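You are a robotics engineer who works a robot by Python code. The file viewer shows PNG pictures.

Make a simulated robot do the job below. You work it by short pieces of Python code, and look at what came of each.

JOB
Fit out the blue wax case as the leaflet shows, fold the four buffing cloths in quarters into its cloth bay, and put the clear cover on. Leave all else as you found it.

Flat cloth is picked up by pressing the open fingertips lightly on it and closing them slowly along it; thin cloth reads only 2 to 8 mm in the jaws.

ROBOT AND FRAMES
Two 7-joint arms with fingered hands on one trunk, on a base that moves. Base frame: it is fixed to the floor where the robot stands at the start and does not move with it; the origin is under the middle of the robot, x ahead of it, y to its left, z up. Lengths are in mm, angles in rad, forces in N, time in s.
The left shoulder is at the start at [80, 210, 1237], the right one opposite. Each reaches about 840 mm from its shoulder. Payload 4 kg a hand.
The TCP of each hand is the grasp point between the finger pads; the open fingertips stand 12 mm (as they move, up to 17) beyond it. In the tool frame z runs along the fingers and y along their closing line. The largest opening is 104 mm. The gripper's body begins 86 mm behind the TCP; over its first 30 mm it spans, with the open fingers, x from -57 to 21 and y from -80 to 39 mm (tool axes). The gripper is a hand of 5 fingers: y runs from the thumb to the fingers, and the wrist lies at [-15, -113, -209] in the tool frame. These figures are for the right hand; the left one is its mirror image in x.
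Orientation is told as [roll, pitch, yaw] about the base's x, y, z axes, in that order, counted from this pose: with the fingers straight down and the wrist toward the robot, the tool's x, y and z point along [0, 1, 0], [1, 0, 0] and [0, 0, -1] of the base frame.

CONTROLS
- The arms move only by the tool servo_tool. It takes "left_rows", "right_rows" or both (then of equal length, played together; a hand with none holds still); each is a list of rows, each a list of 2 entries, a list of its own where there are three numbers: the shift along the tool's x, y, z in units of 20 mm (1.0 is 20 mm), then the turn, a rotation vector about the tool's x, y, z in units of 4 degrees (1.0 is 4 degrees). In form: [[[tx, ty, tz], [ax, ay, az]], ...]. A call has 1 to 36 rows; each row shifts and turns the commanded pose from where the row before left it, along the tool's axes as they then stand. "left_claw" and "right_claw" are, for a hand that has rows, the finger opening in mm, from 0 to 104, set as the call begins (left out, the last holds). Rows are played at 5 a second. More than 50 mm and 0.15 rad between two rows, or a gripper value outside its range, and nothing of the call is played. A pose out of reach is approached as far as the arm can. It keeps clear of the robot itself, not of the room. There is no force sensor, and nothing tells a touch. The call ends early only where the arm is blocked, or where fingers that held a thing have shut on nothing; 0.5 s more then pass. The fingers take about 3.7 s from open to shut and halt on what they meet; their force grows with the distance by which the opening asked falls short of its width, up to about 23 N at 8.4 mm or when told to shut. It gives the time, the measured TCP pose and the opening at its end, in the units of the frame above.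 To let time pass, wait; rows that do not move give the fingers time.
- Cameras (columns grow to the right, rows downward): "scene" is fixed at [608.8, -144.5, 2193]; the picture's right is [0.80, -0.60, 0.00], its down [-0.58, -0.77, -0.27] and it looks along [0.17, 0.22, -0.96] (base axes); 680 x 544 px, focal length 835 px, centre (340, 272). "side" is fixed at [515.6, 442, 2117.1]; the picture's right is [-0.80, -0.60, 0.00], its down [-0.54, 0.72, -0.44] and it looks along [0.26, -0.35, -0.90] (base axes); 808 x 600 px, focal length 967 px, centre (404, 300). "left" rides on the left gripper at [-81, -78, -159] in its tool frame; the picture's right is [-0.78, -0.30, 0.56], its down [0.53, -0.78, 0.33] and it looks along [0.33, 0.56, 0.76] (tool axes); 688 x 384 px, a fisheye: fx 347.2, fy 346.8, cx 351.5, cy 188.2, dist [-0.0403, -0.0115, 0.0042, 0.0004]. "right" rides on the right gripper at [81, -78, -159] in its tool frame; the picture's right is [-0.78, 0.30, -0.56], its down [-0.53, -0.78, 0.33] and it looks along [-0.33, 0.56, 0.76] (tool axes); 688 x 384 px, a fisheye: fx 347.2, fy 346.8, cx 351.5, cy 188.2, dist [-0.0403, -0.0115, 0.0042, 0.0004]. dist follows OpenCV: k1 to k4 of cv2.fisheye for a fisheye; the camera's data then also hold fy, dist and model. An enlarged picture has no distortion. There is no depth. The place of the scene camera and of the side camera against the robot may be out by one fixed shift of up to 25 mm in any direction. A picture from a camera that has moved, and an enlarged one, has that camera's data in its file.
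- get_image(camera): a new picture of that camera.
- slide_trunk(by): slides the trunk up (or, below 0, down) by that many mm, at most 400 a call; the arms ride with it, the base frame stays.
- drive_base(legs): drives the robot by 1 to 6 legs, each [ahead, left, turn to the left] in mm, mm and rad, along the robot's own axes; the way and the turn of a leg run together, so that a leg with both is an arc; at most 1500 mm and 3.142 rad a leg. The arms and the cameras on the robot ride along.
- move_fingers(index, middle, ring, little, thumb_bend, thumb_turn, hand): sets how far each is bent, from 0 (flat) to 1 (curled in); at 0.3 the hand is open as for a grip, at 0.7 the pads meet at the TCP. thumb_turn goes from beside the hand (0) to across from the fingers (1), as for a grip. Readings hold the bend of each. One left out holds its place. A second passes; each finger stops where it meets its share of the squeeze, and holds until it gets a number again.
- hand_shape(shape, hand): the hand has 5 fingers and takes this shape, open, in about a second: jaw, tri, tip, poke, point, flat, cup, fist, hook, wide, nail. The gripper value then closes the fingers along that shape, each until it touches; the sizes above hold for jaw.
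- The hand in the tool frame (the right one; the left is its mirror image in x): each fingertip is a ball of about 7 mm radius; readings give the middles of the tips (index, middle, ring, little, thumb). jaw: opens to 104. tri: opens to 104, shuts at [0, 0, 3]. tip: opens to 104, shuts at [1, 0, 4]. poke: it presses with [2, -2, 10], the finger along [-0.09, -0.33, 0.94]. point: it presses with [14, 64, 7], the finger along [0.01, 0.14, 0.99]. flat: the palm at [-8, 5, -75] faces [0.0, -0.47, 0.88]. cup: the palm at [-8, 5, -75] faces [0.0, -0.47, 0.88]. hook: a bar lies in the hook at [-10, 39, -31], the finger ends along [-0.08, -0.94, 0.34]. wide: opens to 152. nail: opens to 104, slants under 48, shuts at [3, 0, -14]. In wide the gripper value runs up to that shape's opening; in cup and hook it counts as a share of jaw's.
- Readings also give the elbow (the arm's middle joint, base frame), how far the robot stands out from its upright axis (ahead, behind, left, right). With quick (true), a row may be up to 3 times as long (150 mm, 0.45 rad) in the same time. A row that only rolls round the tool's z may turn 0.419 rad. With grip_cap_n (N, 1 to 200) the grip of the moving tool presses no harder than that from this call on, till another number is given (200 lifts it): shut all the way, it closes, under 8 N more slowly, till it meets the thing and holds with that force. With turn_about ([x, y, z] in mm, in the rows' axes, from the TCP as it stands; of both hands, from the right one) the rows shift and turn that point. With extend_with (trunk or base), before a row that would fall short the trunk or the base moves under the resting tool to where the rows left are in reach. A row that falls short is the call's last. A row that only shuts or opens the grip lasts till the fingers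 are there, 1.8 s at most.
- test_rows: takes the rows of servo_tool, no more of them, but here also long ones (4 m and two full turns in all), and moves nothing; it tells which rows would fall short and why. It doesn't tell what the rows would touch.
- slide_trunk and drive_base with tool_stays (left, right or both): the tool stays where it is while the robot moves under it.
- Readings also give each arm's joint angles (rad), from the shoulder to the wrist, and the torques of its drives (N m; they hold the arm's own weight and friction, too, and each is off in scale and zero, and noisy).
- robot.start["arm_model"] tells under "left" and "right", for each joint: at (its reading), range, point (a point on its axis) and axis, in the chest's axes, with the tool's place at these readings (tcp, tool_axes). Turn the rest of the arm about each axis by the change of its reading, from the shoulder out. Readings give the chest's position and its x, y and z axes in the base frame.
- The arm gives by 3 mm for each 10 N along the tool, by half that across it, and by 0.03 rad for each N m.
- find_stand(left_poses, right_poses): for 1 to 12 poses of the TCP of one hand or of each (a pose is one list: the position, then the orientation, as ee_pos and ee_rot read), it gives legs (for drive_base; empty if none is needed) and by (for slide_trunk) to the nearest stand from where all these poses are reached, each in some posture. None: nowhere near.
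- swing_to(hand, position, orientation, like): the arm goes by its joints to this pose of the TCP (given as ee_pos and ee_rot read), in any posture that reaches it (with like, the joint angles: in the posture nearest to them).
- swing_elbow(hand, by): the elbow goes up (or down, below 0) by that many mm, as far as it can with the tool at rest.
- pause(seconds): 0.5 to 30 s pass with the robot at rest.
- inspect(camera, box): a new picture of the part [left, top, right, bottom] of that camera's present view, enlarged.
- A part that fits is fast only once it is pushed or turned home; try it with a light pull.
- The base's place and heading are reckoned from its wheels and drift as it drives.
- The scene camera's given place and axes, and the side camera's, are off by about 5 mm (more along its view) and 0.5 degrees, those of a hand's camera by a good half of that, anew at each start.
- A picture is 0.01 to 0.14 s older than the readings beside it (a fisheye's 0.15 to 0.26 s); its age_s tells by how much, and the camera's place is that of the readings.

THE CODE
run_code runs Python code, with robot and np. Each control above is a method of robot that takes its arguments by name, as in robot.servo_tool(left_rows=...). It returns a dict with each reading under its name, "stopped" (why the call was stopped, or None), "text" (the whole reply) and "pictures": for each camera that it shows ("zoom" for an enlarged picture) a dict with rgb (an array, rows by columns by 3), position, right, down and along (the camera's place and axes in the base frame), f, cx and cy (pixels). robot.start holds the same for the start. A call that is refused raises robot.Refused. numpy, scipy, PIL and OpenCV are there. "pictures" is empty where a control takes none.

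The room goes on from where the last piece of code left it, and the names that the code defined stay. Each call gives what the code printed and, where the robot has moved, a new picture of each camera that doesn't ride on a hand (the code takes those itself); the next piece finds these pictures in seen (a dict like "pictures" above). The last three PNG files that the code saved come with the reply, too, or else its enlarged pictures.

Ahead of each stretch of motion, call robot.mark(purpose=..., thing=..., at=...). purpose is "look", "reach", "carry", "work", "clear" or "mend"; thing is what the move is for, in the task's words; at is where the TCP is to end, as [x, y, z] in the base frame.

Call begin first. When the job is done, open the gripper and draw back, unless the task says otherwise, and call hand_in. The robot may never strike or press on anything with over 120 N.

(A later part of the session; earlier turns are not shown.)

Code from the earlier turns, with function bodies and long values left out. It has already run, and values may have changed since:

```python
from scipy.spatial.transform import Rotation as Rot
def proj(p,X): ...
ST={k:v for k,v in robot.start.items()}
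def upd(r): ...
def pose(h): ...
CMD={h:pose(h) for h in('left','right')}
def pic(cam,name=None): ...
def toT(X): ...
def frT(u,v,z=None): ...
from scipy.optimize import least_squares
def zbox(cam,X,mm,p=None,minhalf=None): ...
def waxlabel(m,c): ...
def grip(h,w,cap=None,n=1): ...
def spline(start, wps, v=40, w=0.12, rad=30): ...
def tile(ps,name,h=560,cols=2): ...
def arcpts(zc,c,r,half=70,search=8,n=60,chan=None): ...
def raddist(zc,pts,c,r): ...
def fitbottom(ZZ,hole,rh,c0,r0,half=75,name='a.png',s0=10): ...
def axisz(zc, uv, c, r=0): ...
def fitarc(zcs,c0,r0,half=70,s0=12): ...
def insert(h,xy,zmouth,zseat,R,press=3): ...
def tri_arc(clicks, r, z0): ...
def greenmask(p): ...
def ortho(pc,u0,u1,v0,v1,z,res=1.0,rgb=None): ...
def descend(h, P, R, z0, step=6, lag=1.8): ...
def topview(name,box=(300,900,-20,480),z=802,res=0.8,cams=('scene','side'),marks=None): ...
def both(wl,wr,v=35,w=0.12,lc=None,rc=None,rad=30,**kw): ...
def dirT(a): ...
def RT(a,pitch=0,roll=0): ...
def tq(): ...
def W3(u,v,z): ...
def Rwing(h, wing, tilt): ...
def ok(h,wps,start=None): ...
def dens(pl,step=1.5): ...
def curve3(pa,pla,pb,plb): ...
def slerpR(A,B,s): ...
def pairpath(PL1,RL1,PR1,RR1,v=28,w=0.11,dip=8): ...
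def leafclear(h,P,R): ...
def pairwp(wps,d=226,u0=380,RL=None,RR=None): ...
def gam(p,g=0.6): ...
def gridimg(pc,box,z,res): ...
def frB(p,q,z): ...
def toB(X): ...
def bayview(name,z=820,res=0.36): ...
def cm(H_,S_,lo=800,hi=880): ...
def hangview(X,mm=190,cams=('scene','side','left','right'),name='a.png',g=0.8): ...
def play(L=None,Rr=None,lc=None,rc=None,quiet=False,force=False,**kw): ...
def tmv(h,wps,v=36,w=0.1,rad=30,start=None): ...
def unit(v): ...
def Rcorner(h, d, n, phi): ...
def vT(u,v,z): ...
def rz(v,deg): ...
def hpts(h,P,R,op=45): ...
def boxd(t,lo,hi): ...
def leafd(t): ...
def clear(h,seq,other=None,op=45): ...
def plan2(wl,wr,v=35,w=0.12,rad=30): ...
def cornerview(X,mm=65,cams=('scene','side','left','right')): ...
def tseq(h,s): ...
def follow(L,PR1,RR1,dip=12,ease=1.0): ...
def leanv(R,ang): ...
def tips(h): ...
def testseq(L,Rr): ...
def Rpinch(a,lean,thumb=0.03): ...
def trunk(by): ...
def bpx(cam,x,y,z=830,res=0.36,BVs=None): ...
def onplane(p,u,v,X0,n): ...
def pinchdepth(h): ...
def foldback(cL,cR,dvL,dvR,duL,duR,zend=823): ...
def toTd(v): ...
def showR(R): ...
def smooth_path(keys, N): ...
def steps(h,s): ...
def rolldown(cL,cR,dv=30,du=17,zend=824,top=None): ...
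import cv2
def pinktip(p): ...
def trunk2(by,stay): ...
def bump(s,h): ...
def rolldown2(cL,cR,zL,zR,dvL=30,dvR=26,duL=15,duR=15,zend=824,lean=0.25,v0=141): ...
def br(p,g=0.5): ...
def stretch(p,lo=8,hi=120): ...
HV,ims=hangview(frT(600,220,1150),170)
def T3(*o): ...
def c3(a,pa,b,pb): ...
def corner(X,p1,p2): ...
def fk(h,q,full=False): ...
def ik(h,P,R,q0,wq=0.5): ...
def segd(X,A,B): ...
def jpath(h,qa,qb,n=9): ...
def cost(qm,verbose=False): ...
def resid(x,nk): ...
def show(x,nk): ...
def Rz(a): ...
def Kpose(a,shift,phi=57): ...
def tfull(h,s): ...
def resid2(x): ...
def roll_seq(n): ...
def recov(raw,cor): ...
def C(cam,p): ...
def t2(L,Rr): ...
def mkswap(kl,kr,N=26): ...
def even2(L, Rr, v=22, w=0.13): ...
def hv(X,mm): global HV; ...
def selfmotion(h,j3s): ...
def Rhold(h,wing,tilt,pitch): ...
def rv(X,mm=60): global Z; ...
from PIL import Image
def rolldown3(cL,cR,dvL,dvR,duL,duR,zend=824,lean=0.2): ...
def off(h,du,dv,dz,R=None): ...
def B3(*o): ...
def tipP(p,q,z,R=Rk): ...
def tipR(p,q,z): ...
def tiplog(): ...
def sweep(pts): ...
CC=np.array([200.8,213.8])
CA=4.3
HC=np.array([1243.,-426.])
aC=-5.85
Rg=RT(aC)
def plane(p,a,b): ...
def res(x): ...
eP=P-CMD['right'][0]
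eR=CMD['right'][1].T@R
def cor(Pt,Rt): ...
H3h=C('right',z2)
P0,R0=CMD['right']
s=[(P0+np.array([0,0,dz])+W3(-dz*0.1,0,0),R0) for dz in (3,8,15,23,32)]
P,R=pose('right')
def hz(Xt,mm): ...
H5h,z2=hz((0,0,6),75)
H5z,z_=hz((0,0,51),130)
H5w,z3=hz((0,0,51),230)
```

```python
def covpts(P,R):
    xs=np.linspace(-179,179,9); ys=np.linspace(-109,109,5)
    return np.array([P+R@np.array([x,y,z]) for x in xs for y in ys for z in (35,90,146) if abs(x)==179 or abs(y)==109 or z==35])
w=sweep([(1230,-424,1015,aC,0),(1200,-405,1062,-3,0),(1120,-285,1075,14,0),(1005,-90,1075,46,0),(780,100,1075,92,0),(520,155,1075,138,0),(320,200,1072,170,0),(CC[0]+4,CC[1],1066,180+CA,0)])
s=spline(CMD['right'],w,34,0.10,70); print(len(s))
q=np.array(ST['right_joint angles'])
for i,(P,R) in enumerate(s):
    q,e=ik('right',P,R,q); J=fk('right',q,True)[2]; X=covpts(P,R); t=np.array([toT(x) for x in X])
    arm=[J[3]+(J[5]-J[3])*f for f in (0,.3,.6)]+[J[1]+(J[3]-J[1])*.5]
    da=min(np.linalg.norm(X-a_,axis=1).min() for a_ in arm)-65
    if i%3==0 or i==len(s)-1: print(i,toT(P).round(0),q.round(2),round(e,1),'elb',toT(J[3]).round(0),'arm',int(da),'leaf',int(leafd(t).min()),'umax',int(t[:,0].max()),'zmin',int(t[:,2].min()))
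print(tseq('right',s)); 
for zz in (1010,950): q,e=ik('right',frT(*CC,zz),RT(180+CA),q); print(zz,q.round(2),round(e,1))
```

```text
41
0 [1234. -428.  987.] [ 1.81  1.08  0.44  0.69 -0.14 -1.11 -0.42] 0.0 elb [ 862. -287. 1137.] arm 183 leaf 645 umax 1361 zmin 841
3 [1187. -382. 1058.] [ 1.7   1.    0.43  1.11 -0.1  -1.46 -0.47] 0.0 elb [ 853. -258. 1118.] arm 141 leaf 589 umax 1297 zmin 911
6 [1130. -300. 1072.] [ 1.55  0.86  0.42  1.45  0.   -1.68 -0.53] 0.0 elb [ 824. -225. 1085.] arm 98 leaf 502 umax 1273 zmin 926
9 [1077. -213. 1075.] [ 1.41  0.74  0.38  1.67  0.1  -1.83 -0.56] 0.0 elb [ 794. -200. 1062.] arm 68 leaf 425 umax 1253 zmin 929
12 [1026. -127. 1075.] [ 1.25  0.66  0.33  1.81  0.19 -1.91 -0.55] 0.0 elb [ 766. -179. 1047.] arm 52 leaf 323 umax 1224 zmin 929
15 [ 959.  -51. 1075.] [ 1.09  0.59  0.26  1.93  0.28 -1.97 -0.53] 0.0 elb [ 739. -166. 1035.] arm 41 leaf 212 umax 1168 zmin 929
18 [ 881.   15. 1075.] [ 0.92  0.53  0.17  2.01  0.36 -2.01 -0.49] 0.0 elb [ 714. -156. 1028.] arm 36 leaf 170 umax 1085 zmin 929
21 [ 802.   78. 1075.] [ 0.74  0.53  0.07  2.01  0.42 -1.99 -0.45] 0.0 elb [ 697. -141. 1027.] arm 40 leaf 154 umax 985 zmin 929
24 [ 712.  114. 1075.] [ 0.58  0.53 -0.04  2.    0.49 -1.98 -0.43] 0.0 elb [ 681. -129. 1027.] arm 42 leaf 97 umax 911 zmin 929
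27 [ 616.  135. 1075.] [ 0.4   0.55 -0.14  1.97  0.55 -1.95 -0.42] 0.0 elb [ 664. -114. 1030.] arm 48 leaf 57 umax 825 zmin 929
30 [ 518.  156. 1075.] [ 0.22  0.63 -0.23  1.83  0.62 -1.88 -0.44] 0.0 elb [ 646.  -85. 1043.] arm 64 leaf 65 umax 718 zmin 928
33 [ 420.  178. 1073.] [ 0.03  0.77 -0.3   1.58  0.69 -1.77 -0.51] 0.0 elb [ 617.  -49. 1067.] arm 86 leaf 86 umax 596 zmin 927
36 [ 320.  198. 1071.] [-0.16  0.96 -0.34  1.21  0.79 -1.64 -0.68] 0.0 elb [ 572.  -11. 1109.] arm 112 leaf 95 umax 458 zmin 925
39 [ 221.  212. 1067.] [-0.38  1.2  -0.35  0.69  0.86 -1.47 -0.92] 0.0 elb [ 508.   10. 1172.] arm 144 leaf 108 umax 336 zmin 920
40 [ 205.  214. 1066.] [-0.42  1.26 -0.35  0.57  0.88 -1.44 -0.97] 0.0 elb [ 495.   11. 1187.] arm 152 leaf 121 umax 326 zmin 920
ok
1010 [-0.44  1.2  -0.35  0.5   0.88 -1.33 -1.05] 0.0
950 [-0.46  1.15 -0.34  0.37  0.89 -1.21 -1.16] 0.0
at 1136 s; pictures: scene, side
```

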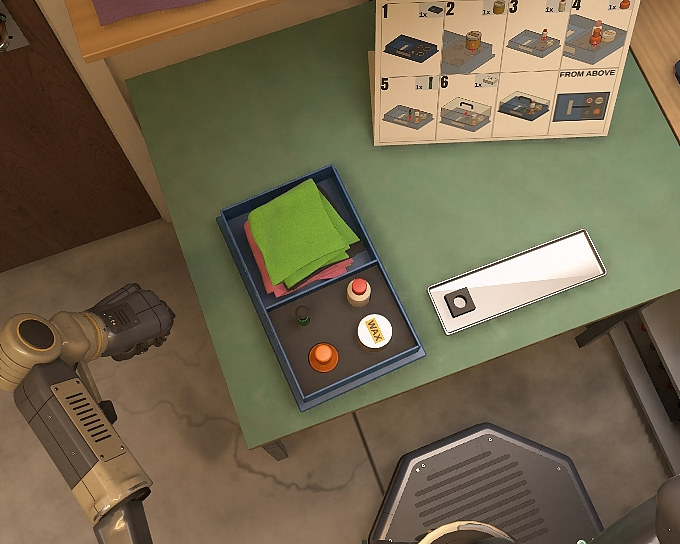

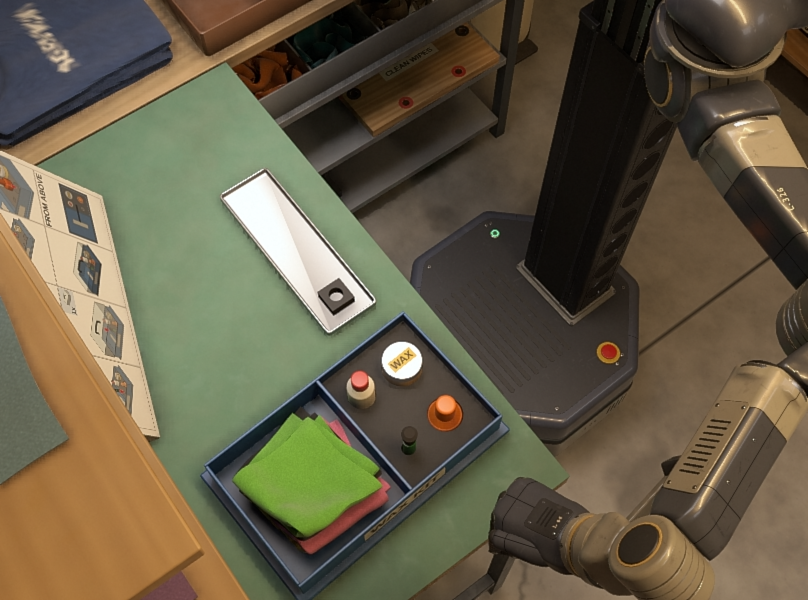

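```python
w=sweep([(1230,-424,1012,aC,0),(1203,-402,1052,-3,0),(1140,-275,1060,14,0),(1035,-65,1060,46,0),(800,125,1062,92,0),(530,165,1070,138,0),(325,200,1074,170,0),(CC[0]+4,CC[1],1070,180+CA,0)])
s=spline(CMD['right'],w,40,0.118,70); print(len(s))
q=np.array(ST['right_joint angles']); mins=[1e9,1e9]
for i,(P,R) in enumerate(s):
    q,e=ik('right',P,R,q); J=fk('right',q,True)[2]; X=covpts(P,R); t=np.array([toT(x) for x in X])
    arm=[J[3]+(J[5]-J[3])*f for f in (0,.3,.6)]+[J[1]+(J[3]-J[1])*.5]
    mins=[min(mins[0],min(np.linalg.norm(X-a_,axis=1).min() for a_ in arm)-65),min(mins[1],leafd(t).min())]
print(mins,tseq('right',s),[int(np.linalg.norm(b[0]-a[0])) for a,b in zip([CMD['right']]+s,s)])
if len(s)<=36 and min(mins)>35:
    r=play(None,s)
    P,R=pose('right'); print(toT(P),Rot.from_matrix(RT(180+CA).T@R).as_rotvec().round(4),ST['right_joint angles'],ST['right_fingertips'])
    hv(frT(*CC,950),230)
```

```text
36
[np.float64(55.99597161216464), np.float64(36.33557446570168)] ok [20, 38, 38, 37, 40, 38, 38, 40, 38, 40, 38, 39, 39, 37, 40, 38, 40, 38, 39, 38, 36, 39, 38, 38, 40, 38, 40, 38, 40, 38, 38, 40, 38, 40, 38, 18]
t 1144.8 stopped: None
  right [ 786.5  164.1 1067.3] [0.007, 0.0, 2.936] grip 4.1
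[ 202.34  212.93 1067.3 ] [ 0.    0.01 -0.01] [-0.435, 1.243, -0.286, 0.614, 0.824, -1.477, -0.97] [[9.2, 6.1, 2.9], [-6.6, 7.6, 3.3], [-25.0, -4.7, -65.7], [-36.8, -4.8, -71.1], [-6.8, -4.1, -0.2]]
at 1145 s; pictures: scene, side, a.png, b.png
```

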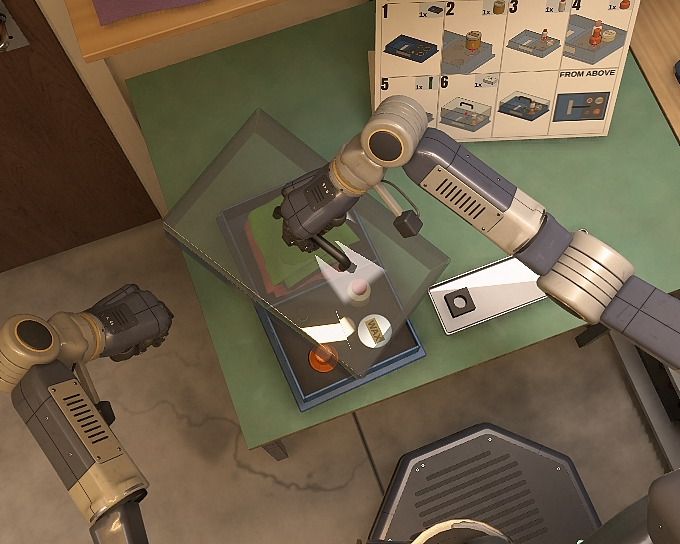

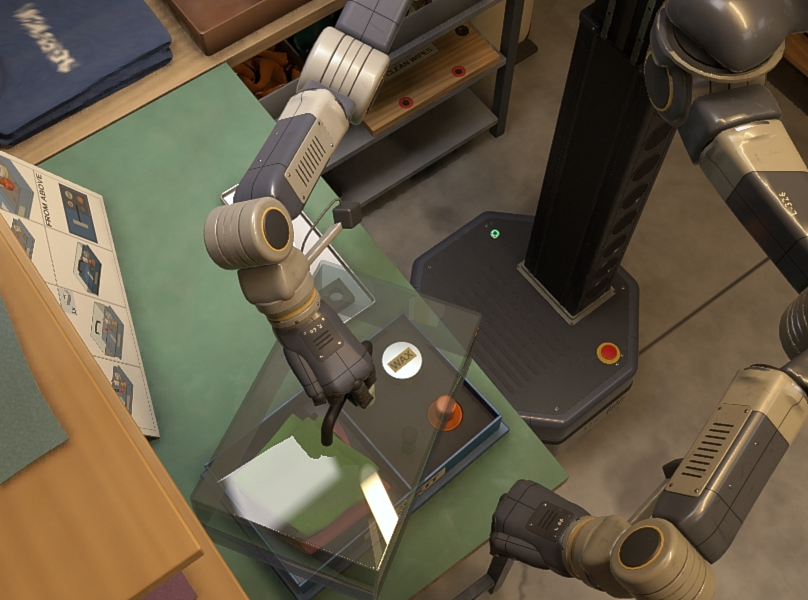

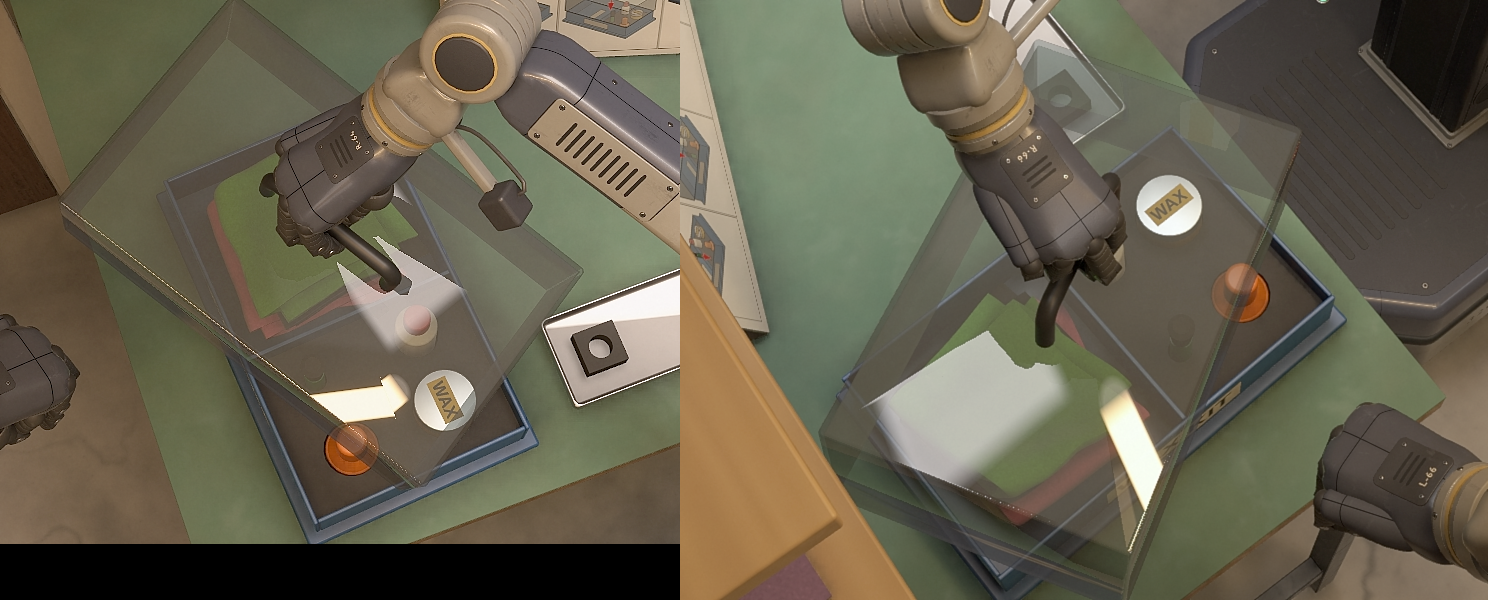

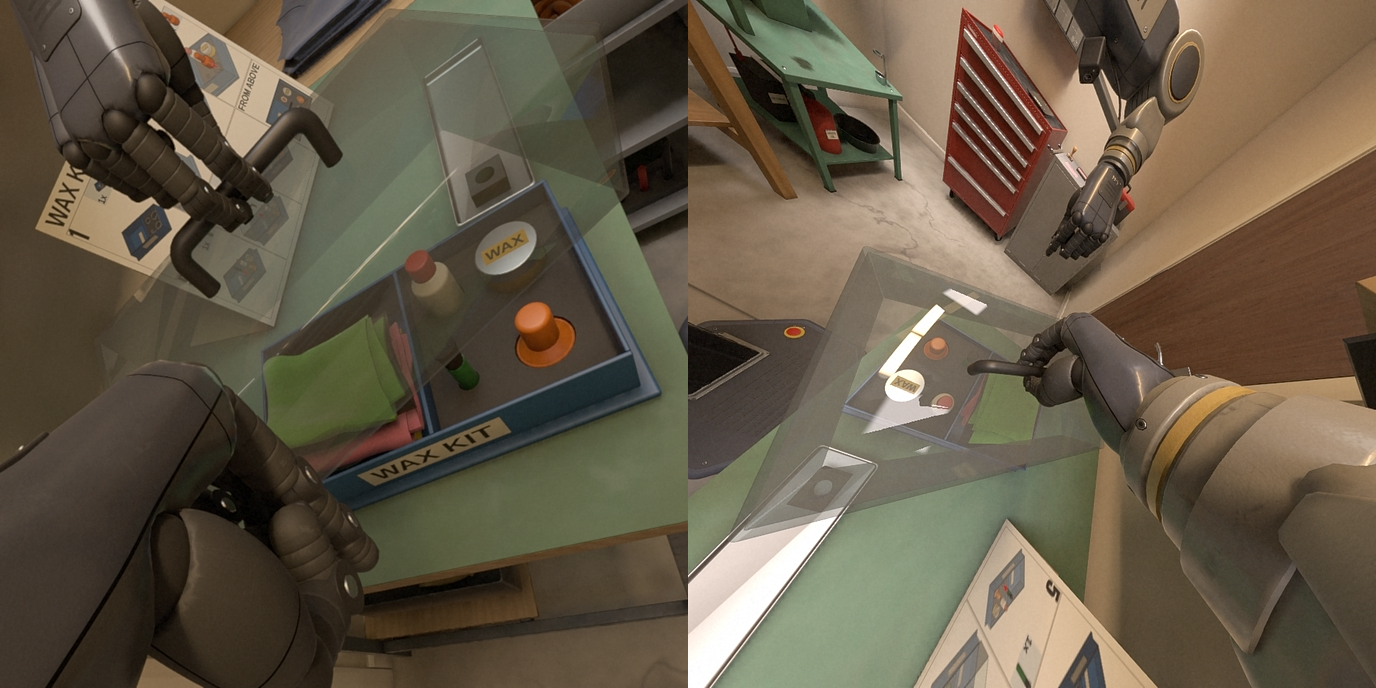

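```python
P,R=pose('right')
zl=zbox('left',P,50); zr=zbox('right',P,70); za=zbox('scene',P,70); zb=zbox('side',P,70)
GL,GR,GA,GB=C('left',zl),C('right',zr),C('scene',za),C('side',zb)
Image.fromarray(np.hstack([gam(zl,0.55),gam(zr,0.55)])).save('b.png')
Image.fromarray(np.hstack([np.pad(gam(za,0.6),((0,56),(0,0),(0,0))),gam(zb,0.6)])).save('a.png')
print(ST['right_bend'])
print('top FL');c1=T3((HV['scene'],62,203),(HV['side'],451,553))
print('top NL');c2=T3((HV['scene'],418,484),(HV['side'],621,128),(HV['right'],177,247))
print('top NR');c3_=T3((HV['scene'],583,270),(HV['left'],393,14))
print('foot near');T3((HV['scene'],401,283),(HV['left'],331,157),(HV['right'],286,368))
print('foot far');T3((HV['side'],365,340),(HV['left'],210,288))
```

```text
[0.7, 0.7, 1.0, 1.0, 0.68, 1.0]
top FL
[   7.7  305.6 1070.8] [0.1 0.1]
top NL
[ 188.5   14.8 1050.5] [ 5.6 11.7  7.6]
top NR
[ 376.6  119.1 1024.2] [9.1 9.1]
foot near
[ 228.9  162.3 1042.1] [5.8 3.2 4.9]
foot far
[ 164.3  266.9 1047.4] [1.3 1.3]
at 1145 s; pictures: b.png, a.png
```

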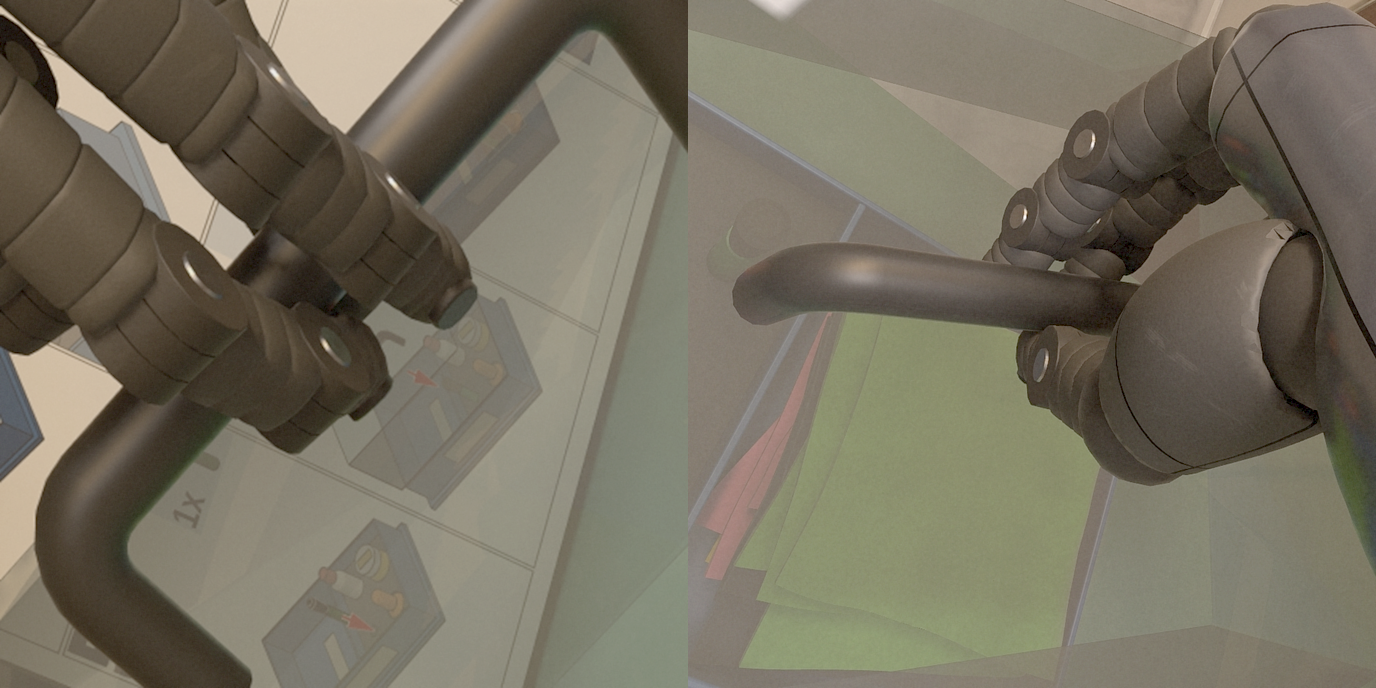

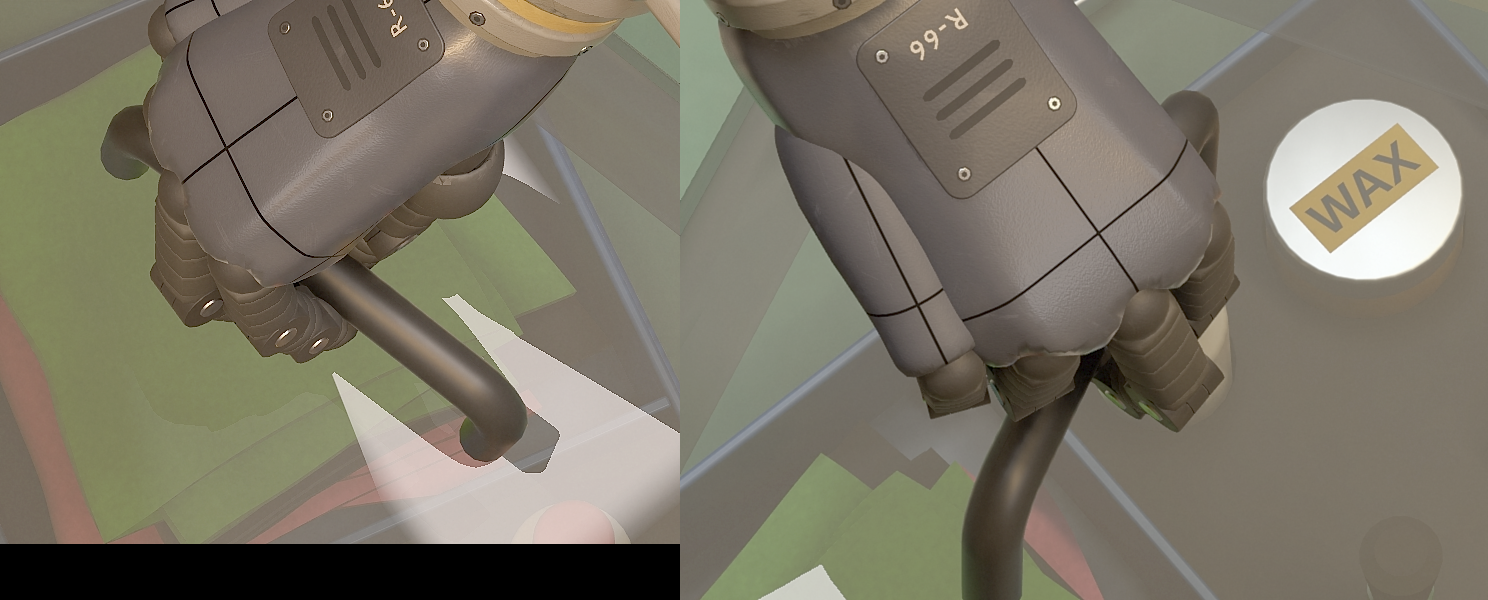

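```python
r=upd(robot.pause(seconds=2.0)); print(r['right_fingertips'],r['right_bend'])
hv(frT(*CC,980),240)
a1=pic('scene'); import time
```

```text
[[7.6, 4.6, 4.0], [-6.8, 1.1, 1.2], [-25.0, -4.7, -65.7], [-36.8, -4.8, -71.1], [3.5, -5.8, 1.5]] [0.7, 0.72, 1.0, 1.0, 0.69, 1.0]
at 1147 s; pictures: scene, side, a.png, b.png
```

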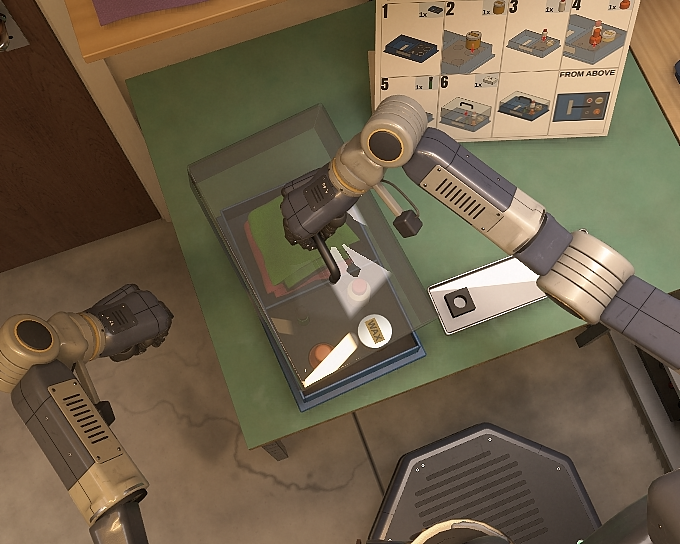

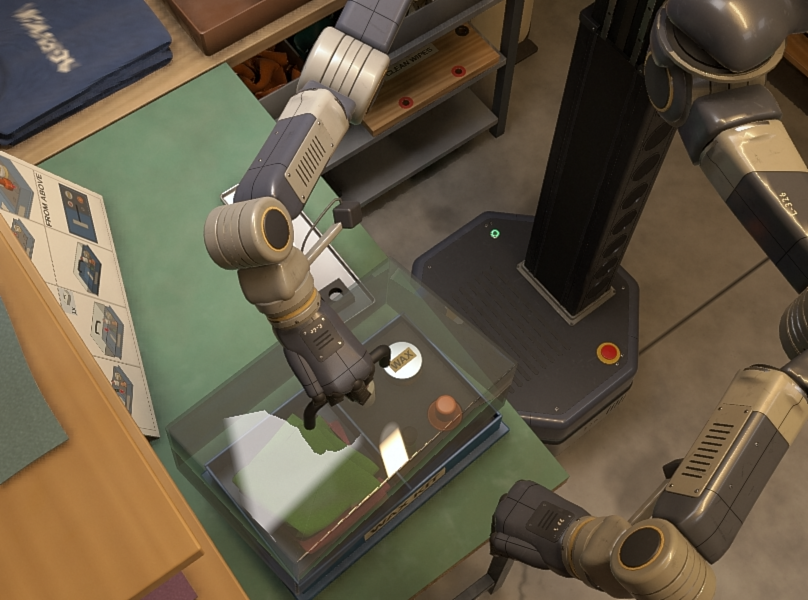

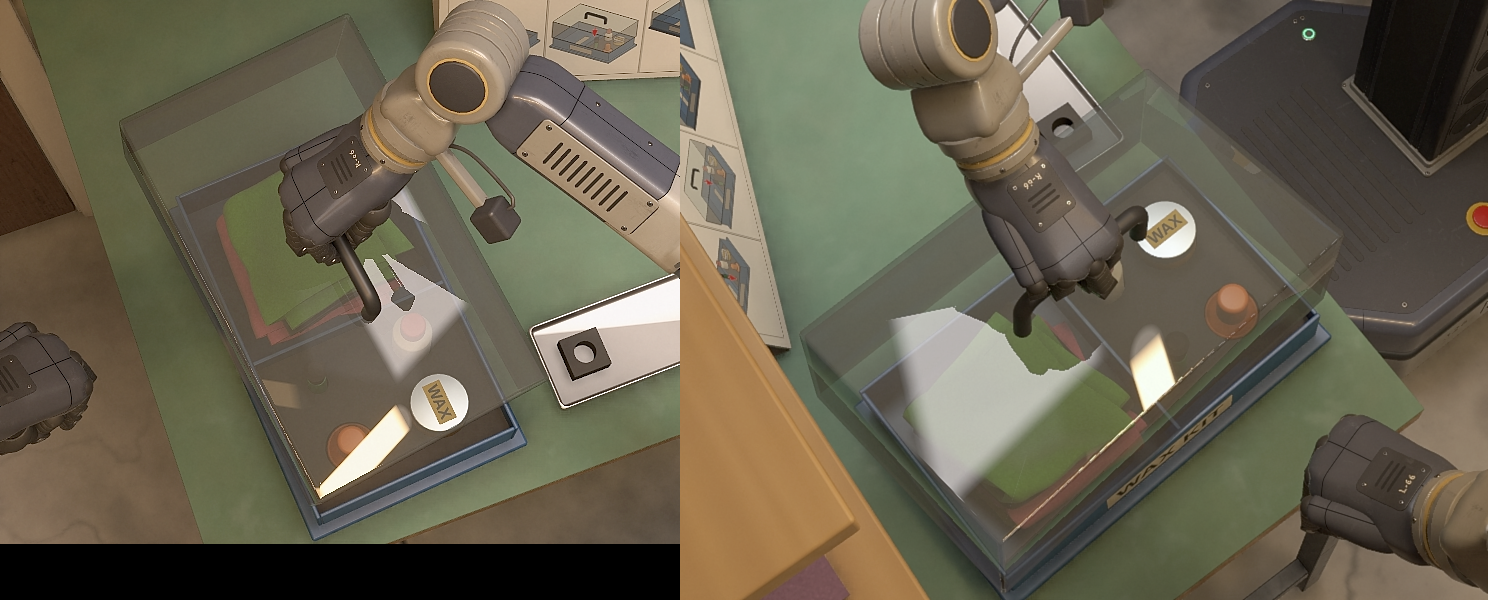

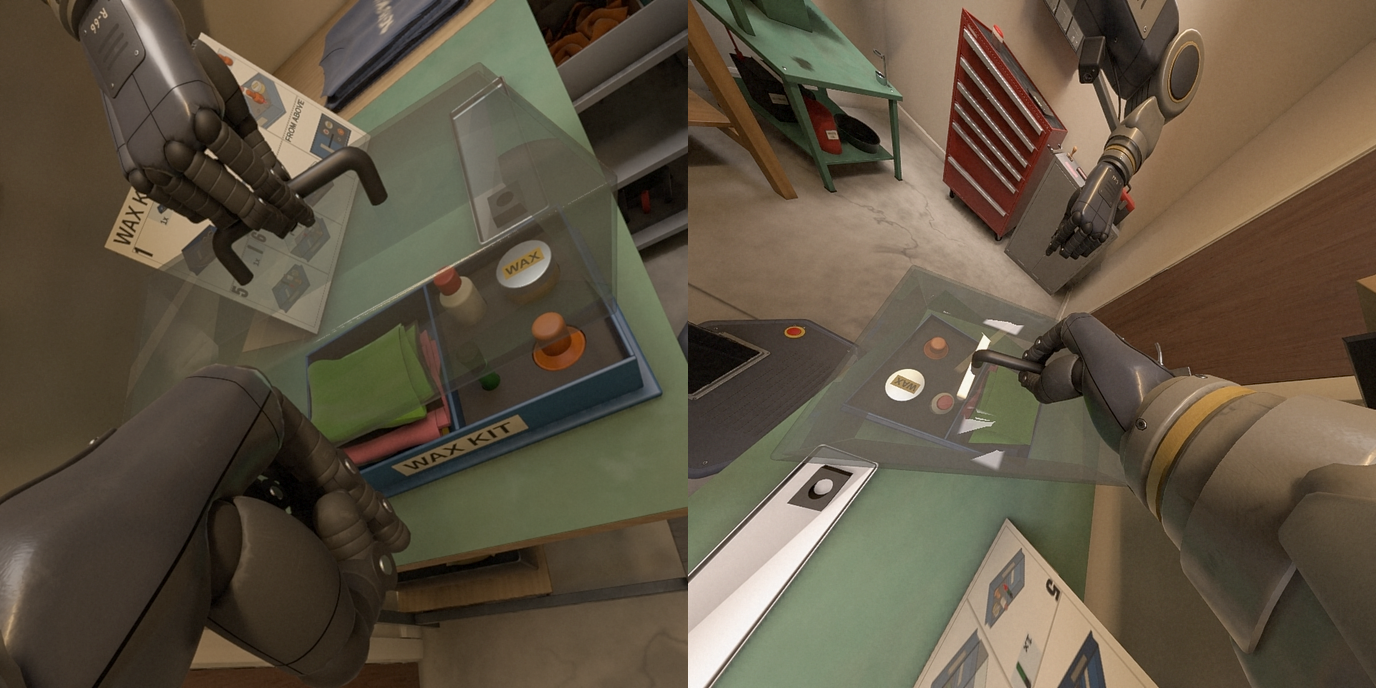

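```python
fr=[];prev=None
for k in range(6):
    r=upd(robot.pause(seconds=0.6)); im=pic('scene')['rgb'][80:430,150:470]; fr.append(im)
    print(r['t'],r['right_fingertips'][0],r['right_fingertips'][1],r['right_fingertips'][4],None if prev is None else (np.abs(im.astype(int)-prev).max(2)>25).sum()); prev=im.astype(int)
Image.fromarray(np.vstack([np.hstack(fr[:3]),np.hstack(fr[3:])])).resize((1440,1050)).save('a.png')
```

```text
1147.4 [9.5, 3.4, 3.9] [-6.8, 1.1, 1.2] [2.0, -6.3, 0.7] None
1148.0 [5.4, 4.9, 4.4] [-8.0, 1.0, 0.6] [2.0, -6.3, 0.7] 6007
1148.6 [9.7, 3.6, 4.2] [-7.0, 1.1, 0.5] [1.8, -5.7, 1.7] 7369
1149.2 [10.1, 4.1, 3.7] [-9.3, 1.4, 1.8] [1.5, -5.6, 1.4] 4812
1149.8 [10.1, 4.1, 3.7] [-7.4, 1.4, 2.0] [1.5, -5.6, 1.4] 5022
1150.4 [10.1, 4.1, 3.7] [-7.4, 1.4, 2.0] [1.5, -5.6, 1.4] 1339
at 1150 s; pictures: scene, side, a.png
```

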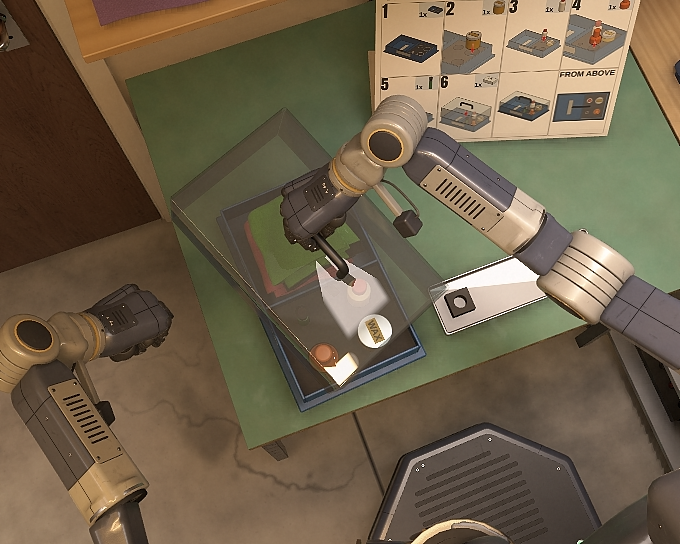

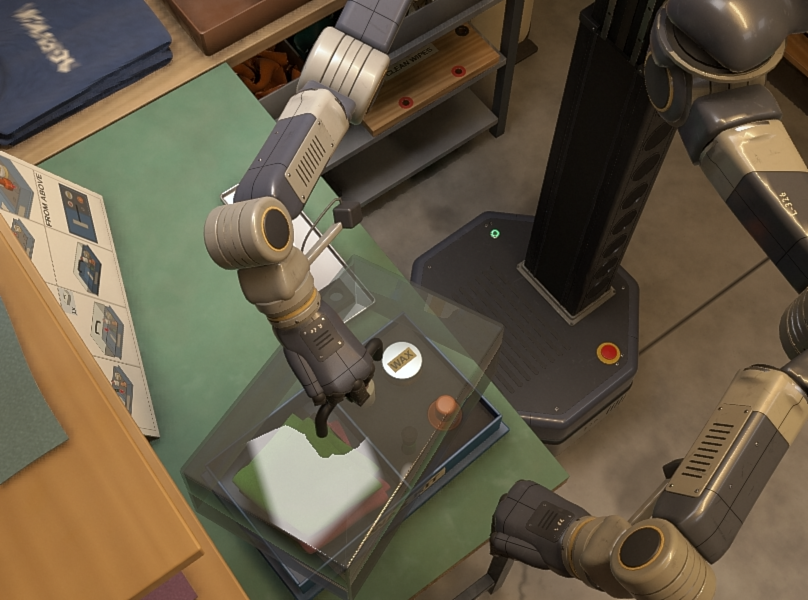

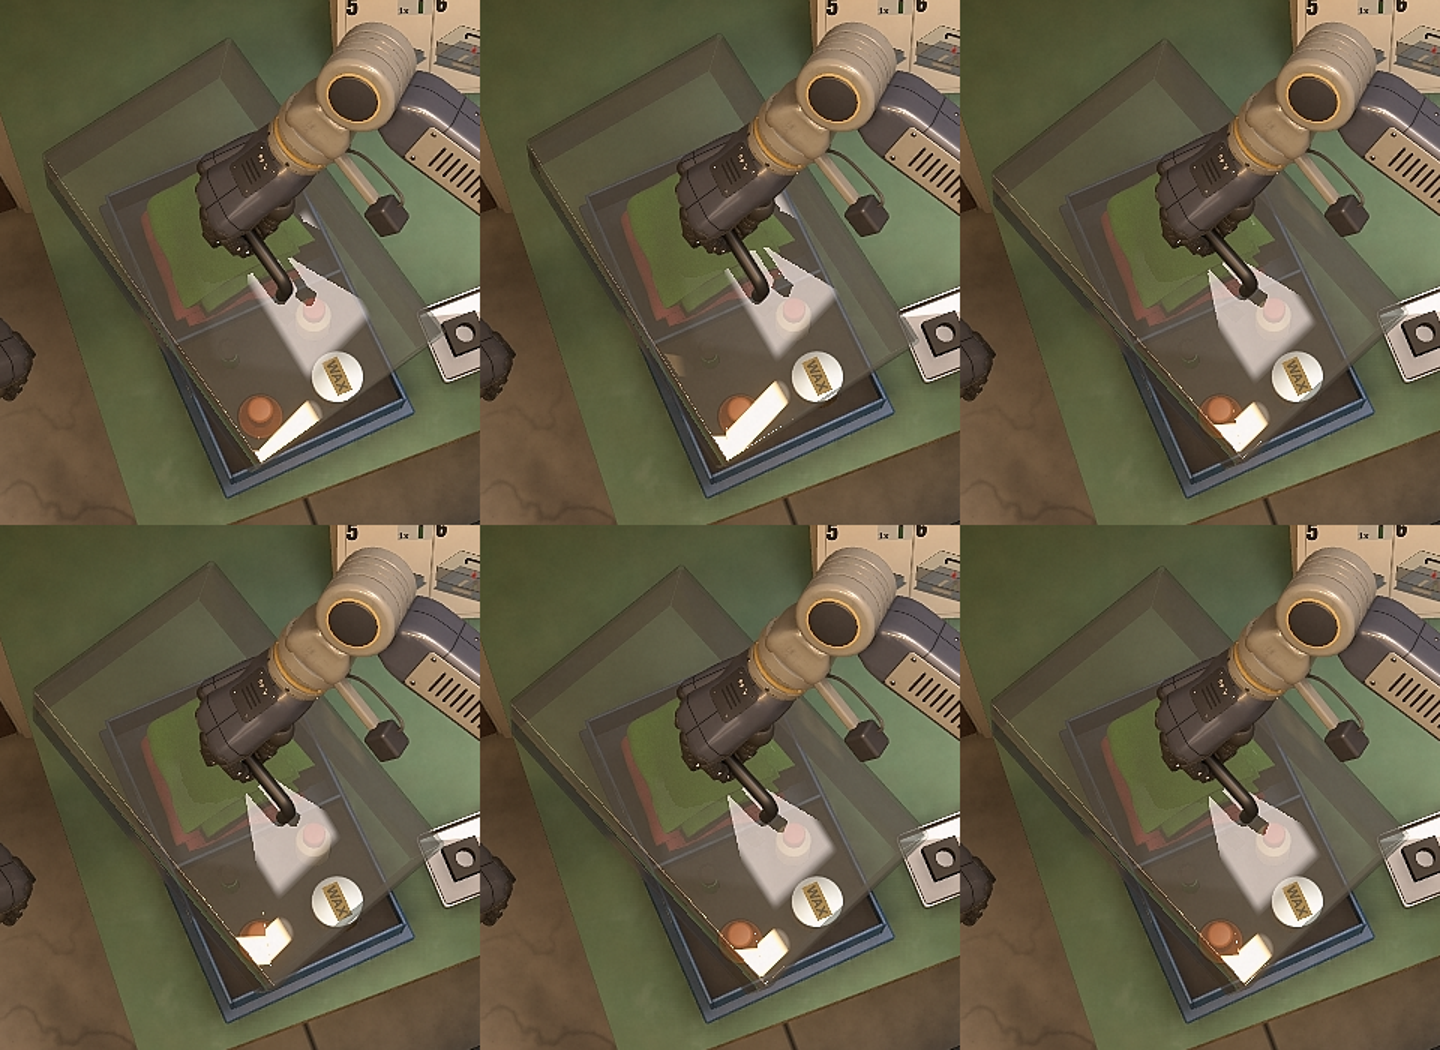

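```python
prev=pic('scene')['rgb'][80:430,150:470].astype(int)
for k in range(3):
    r=upd(robot.pause(seconds=0.7)); im=pic('scene')['rgb'][80:430,150:470].astype(int); dd=(np.abs(im-prev).max(2)>25).sum()
    print(r['t'],r['right_fingertips'][0],r['right_fingertips'][1],r['right_fingertips'][4],dd); prev=im
    if dd<150: break
hv(frT(*CC,990),245)
print(toT(pose('right')[0]))
```

```text
1151.1 [10.1, 4.1, 3.7] [-7.4, 1.4, 2.0] [1.5, -5.6, 1.4] 1073
1151.8 [10.1, 4.1, 3.7] [-7.4, 1.4, 2.0] [1.5, -5.6, 1.4] 278
1152.5 [8.7, 3.1, 4.1] [-8.3, 1.9, 2.8] [-0.1, -4.7, 1.9] 3138
[ 202.05  212.84 1068.  ]
at 1153 s; pictures: scene, side, a.png, b.png
```

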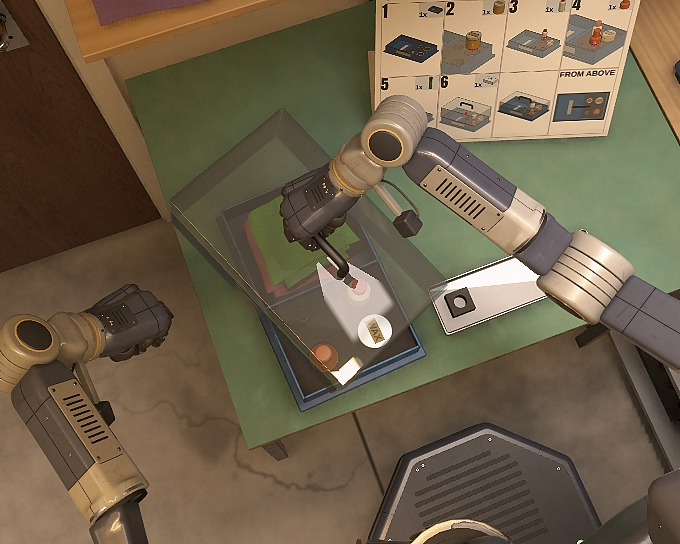

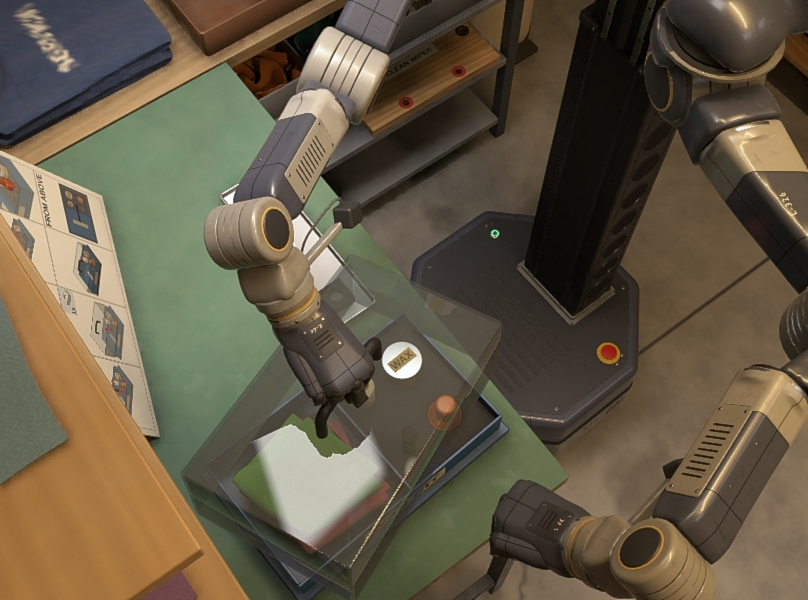

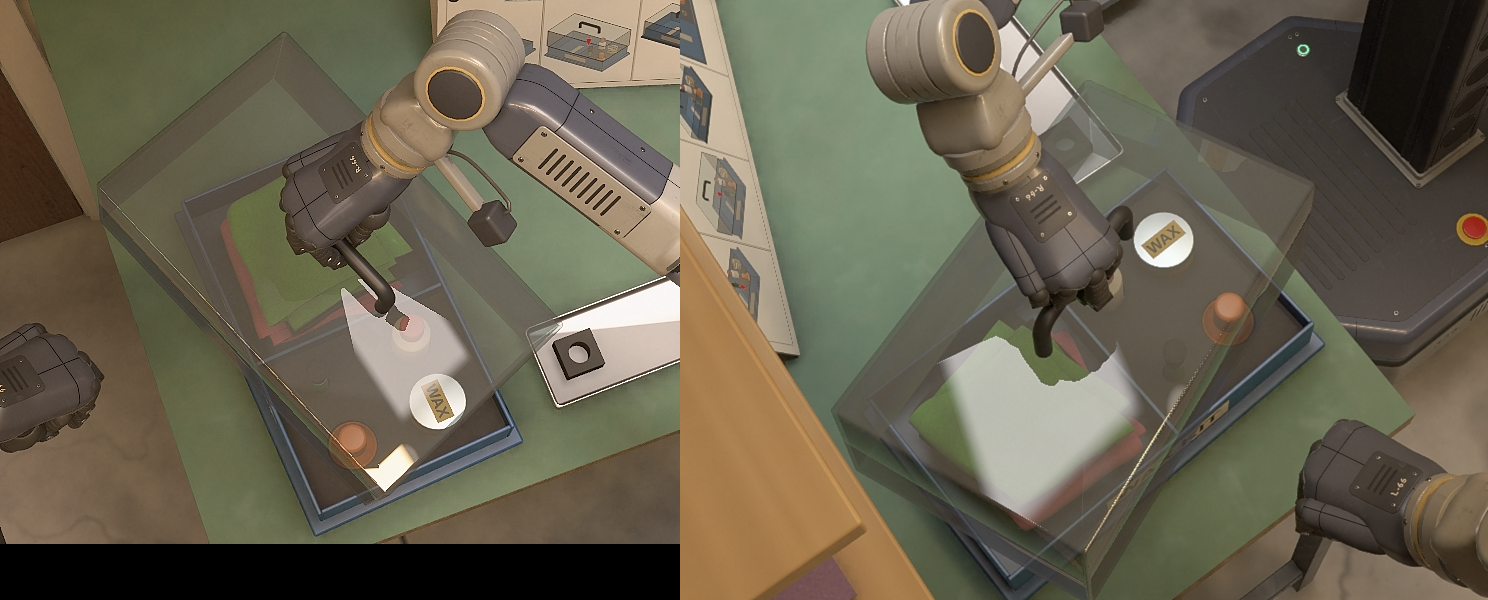

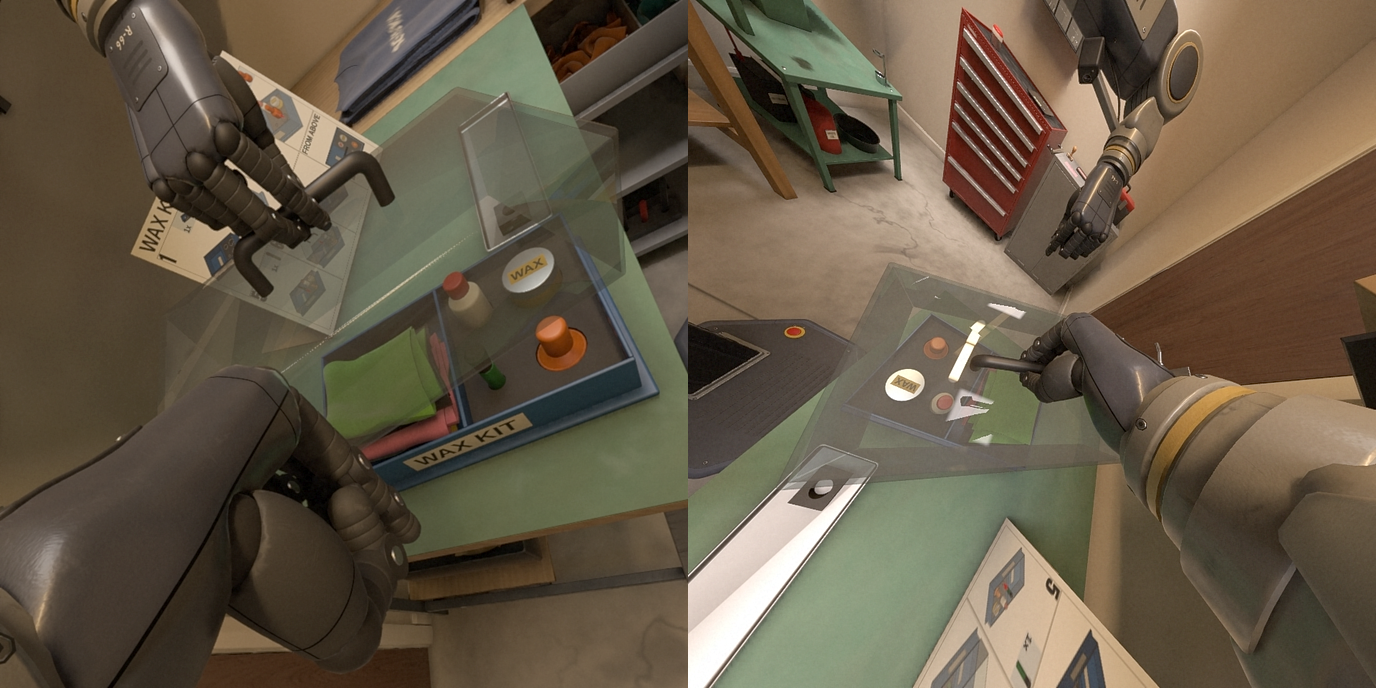

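```python
CL_,CW_,CH_=178.7,108.6,110.5
def covR(x): return Rz(x[3])@np.eye(3) if False else Rot.from_rotvec([0,0,np.radians(x[3])]).as_matrix()@Rot.from_rotvec([np.radians(x[4]),np.radians(x[5]),0]).as_matrix()
def covP(x,loc):   # x: u,v,z of top centre, heading of the short axis, tilt about short axis (far end up), tilt about long axis (right side down)
    t=np.array(x[:3])+covR(x)@np.array(loc,float); return frT(*t)
def cn(nm):
    return np.array([CW_*(1 if nm[2]=='R' else -1),CL_*(1 if nm[1]=='F' else -1),0 if nm[0]=='t' else -CH_])
def covfit(obs,x0,show=True):
    def res(x): return np.concatenate([(np.array(proj(p,covP(x,cn(nm))))-np.array(xy))*np.linalg.norm(covP(x,cn(nm))-np.array(p['position']))/p['f'] for p,nm,xy in obs])
    so=least_squares(res,x0); 
    if show: print(so.x.round(2),'res',so.fun.round(1))
    return so.x
ob=[(HV['scene'],'tFL',(98,184)),(HV['scene'],'tFR',(284,32)),(HV['scene'],'tNR',(563,332)),(HV['scene'],'tNL',(385,492)),
    (HV['side'],'tFL',(405,553)),(HV['side'],'tFR',(152,412)),(HV['side'],'tNR',(405,80)),(HV['side'],'tNL',(634,184))]
xc=covfit(ob,[200,213,1045,18,0,0])
def covdraw(p,x,im=None,col=(255,0,0)):
    im=(gam(p,0.7) if im is None else im).copy()
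    E=[('tFL','tFR'),('tFR','tNR'),('tNR','tNL'),('tNL','tFL'),('bFL','bFR'),('bFR','bNR'),('bNR','bNL'),('bNL','bFL'),('tFL','bFL'),('tFR','bFR'),('tNL','bNL'),('tNR','bNR')]
    for a_,b_ in E:
        for f in np.linspace(0,1,25):
            q_=proj(p,covP(x,cn(a_)*(1-f)+cn(b_)*f))
            if abs(q_[0])<3000 and abs(q_[1])<3000: cv2.circle(im,(int(round(q_[0])),int(round(q_[1]))),1,col if a_[0]=='t' and b_[0]=='t' else (0,255,255),-1)
    return im
import cv2
Image.fromarray(np.hstack([np.pad(covdraw(HV['scene'],xc),((0,56),(0,0),(0,0))),covdraw(HV['side'],xc)])).save('a.png')
Image.fromarray(np.hstack([covdraw(HV['left'],xc),covdraw(HV['right'],xc)])).save('b.png')
print({n:toT(covP(xc,cn(n))).round(0) for n in('bFL','bFR','bNL','bNR')})
```

```text
[ 195.23  213.42 1044.5    23.93    8.4     5.29] res [-0.1 -0.   1.   0.8 -1.  -5.5  1.2  2.6 -1.3  0.3  0.5 -0.7  2.7  1.2  0.4 -0.1]
{'bFL': array([ 10., 342., 972.]), 'bFR': array([207., 431., 952.]), 'bNL': array([151.,  17., 920.]), 'bNR': array([349., 106., 900.])}
at 1153 s; pictures: a.png, b.png
```

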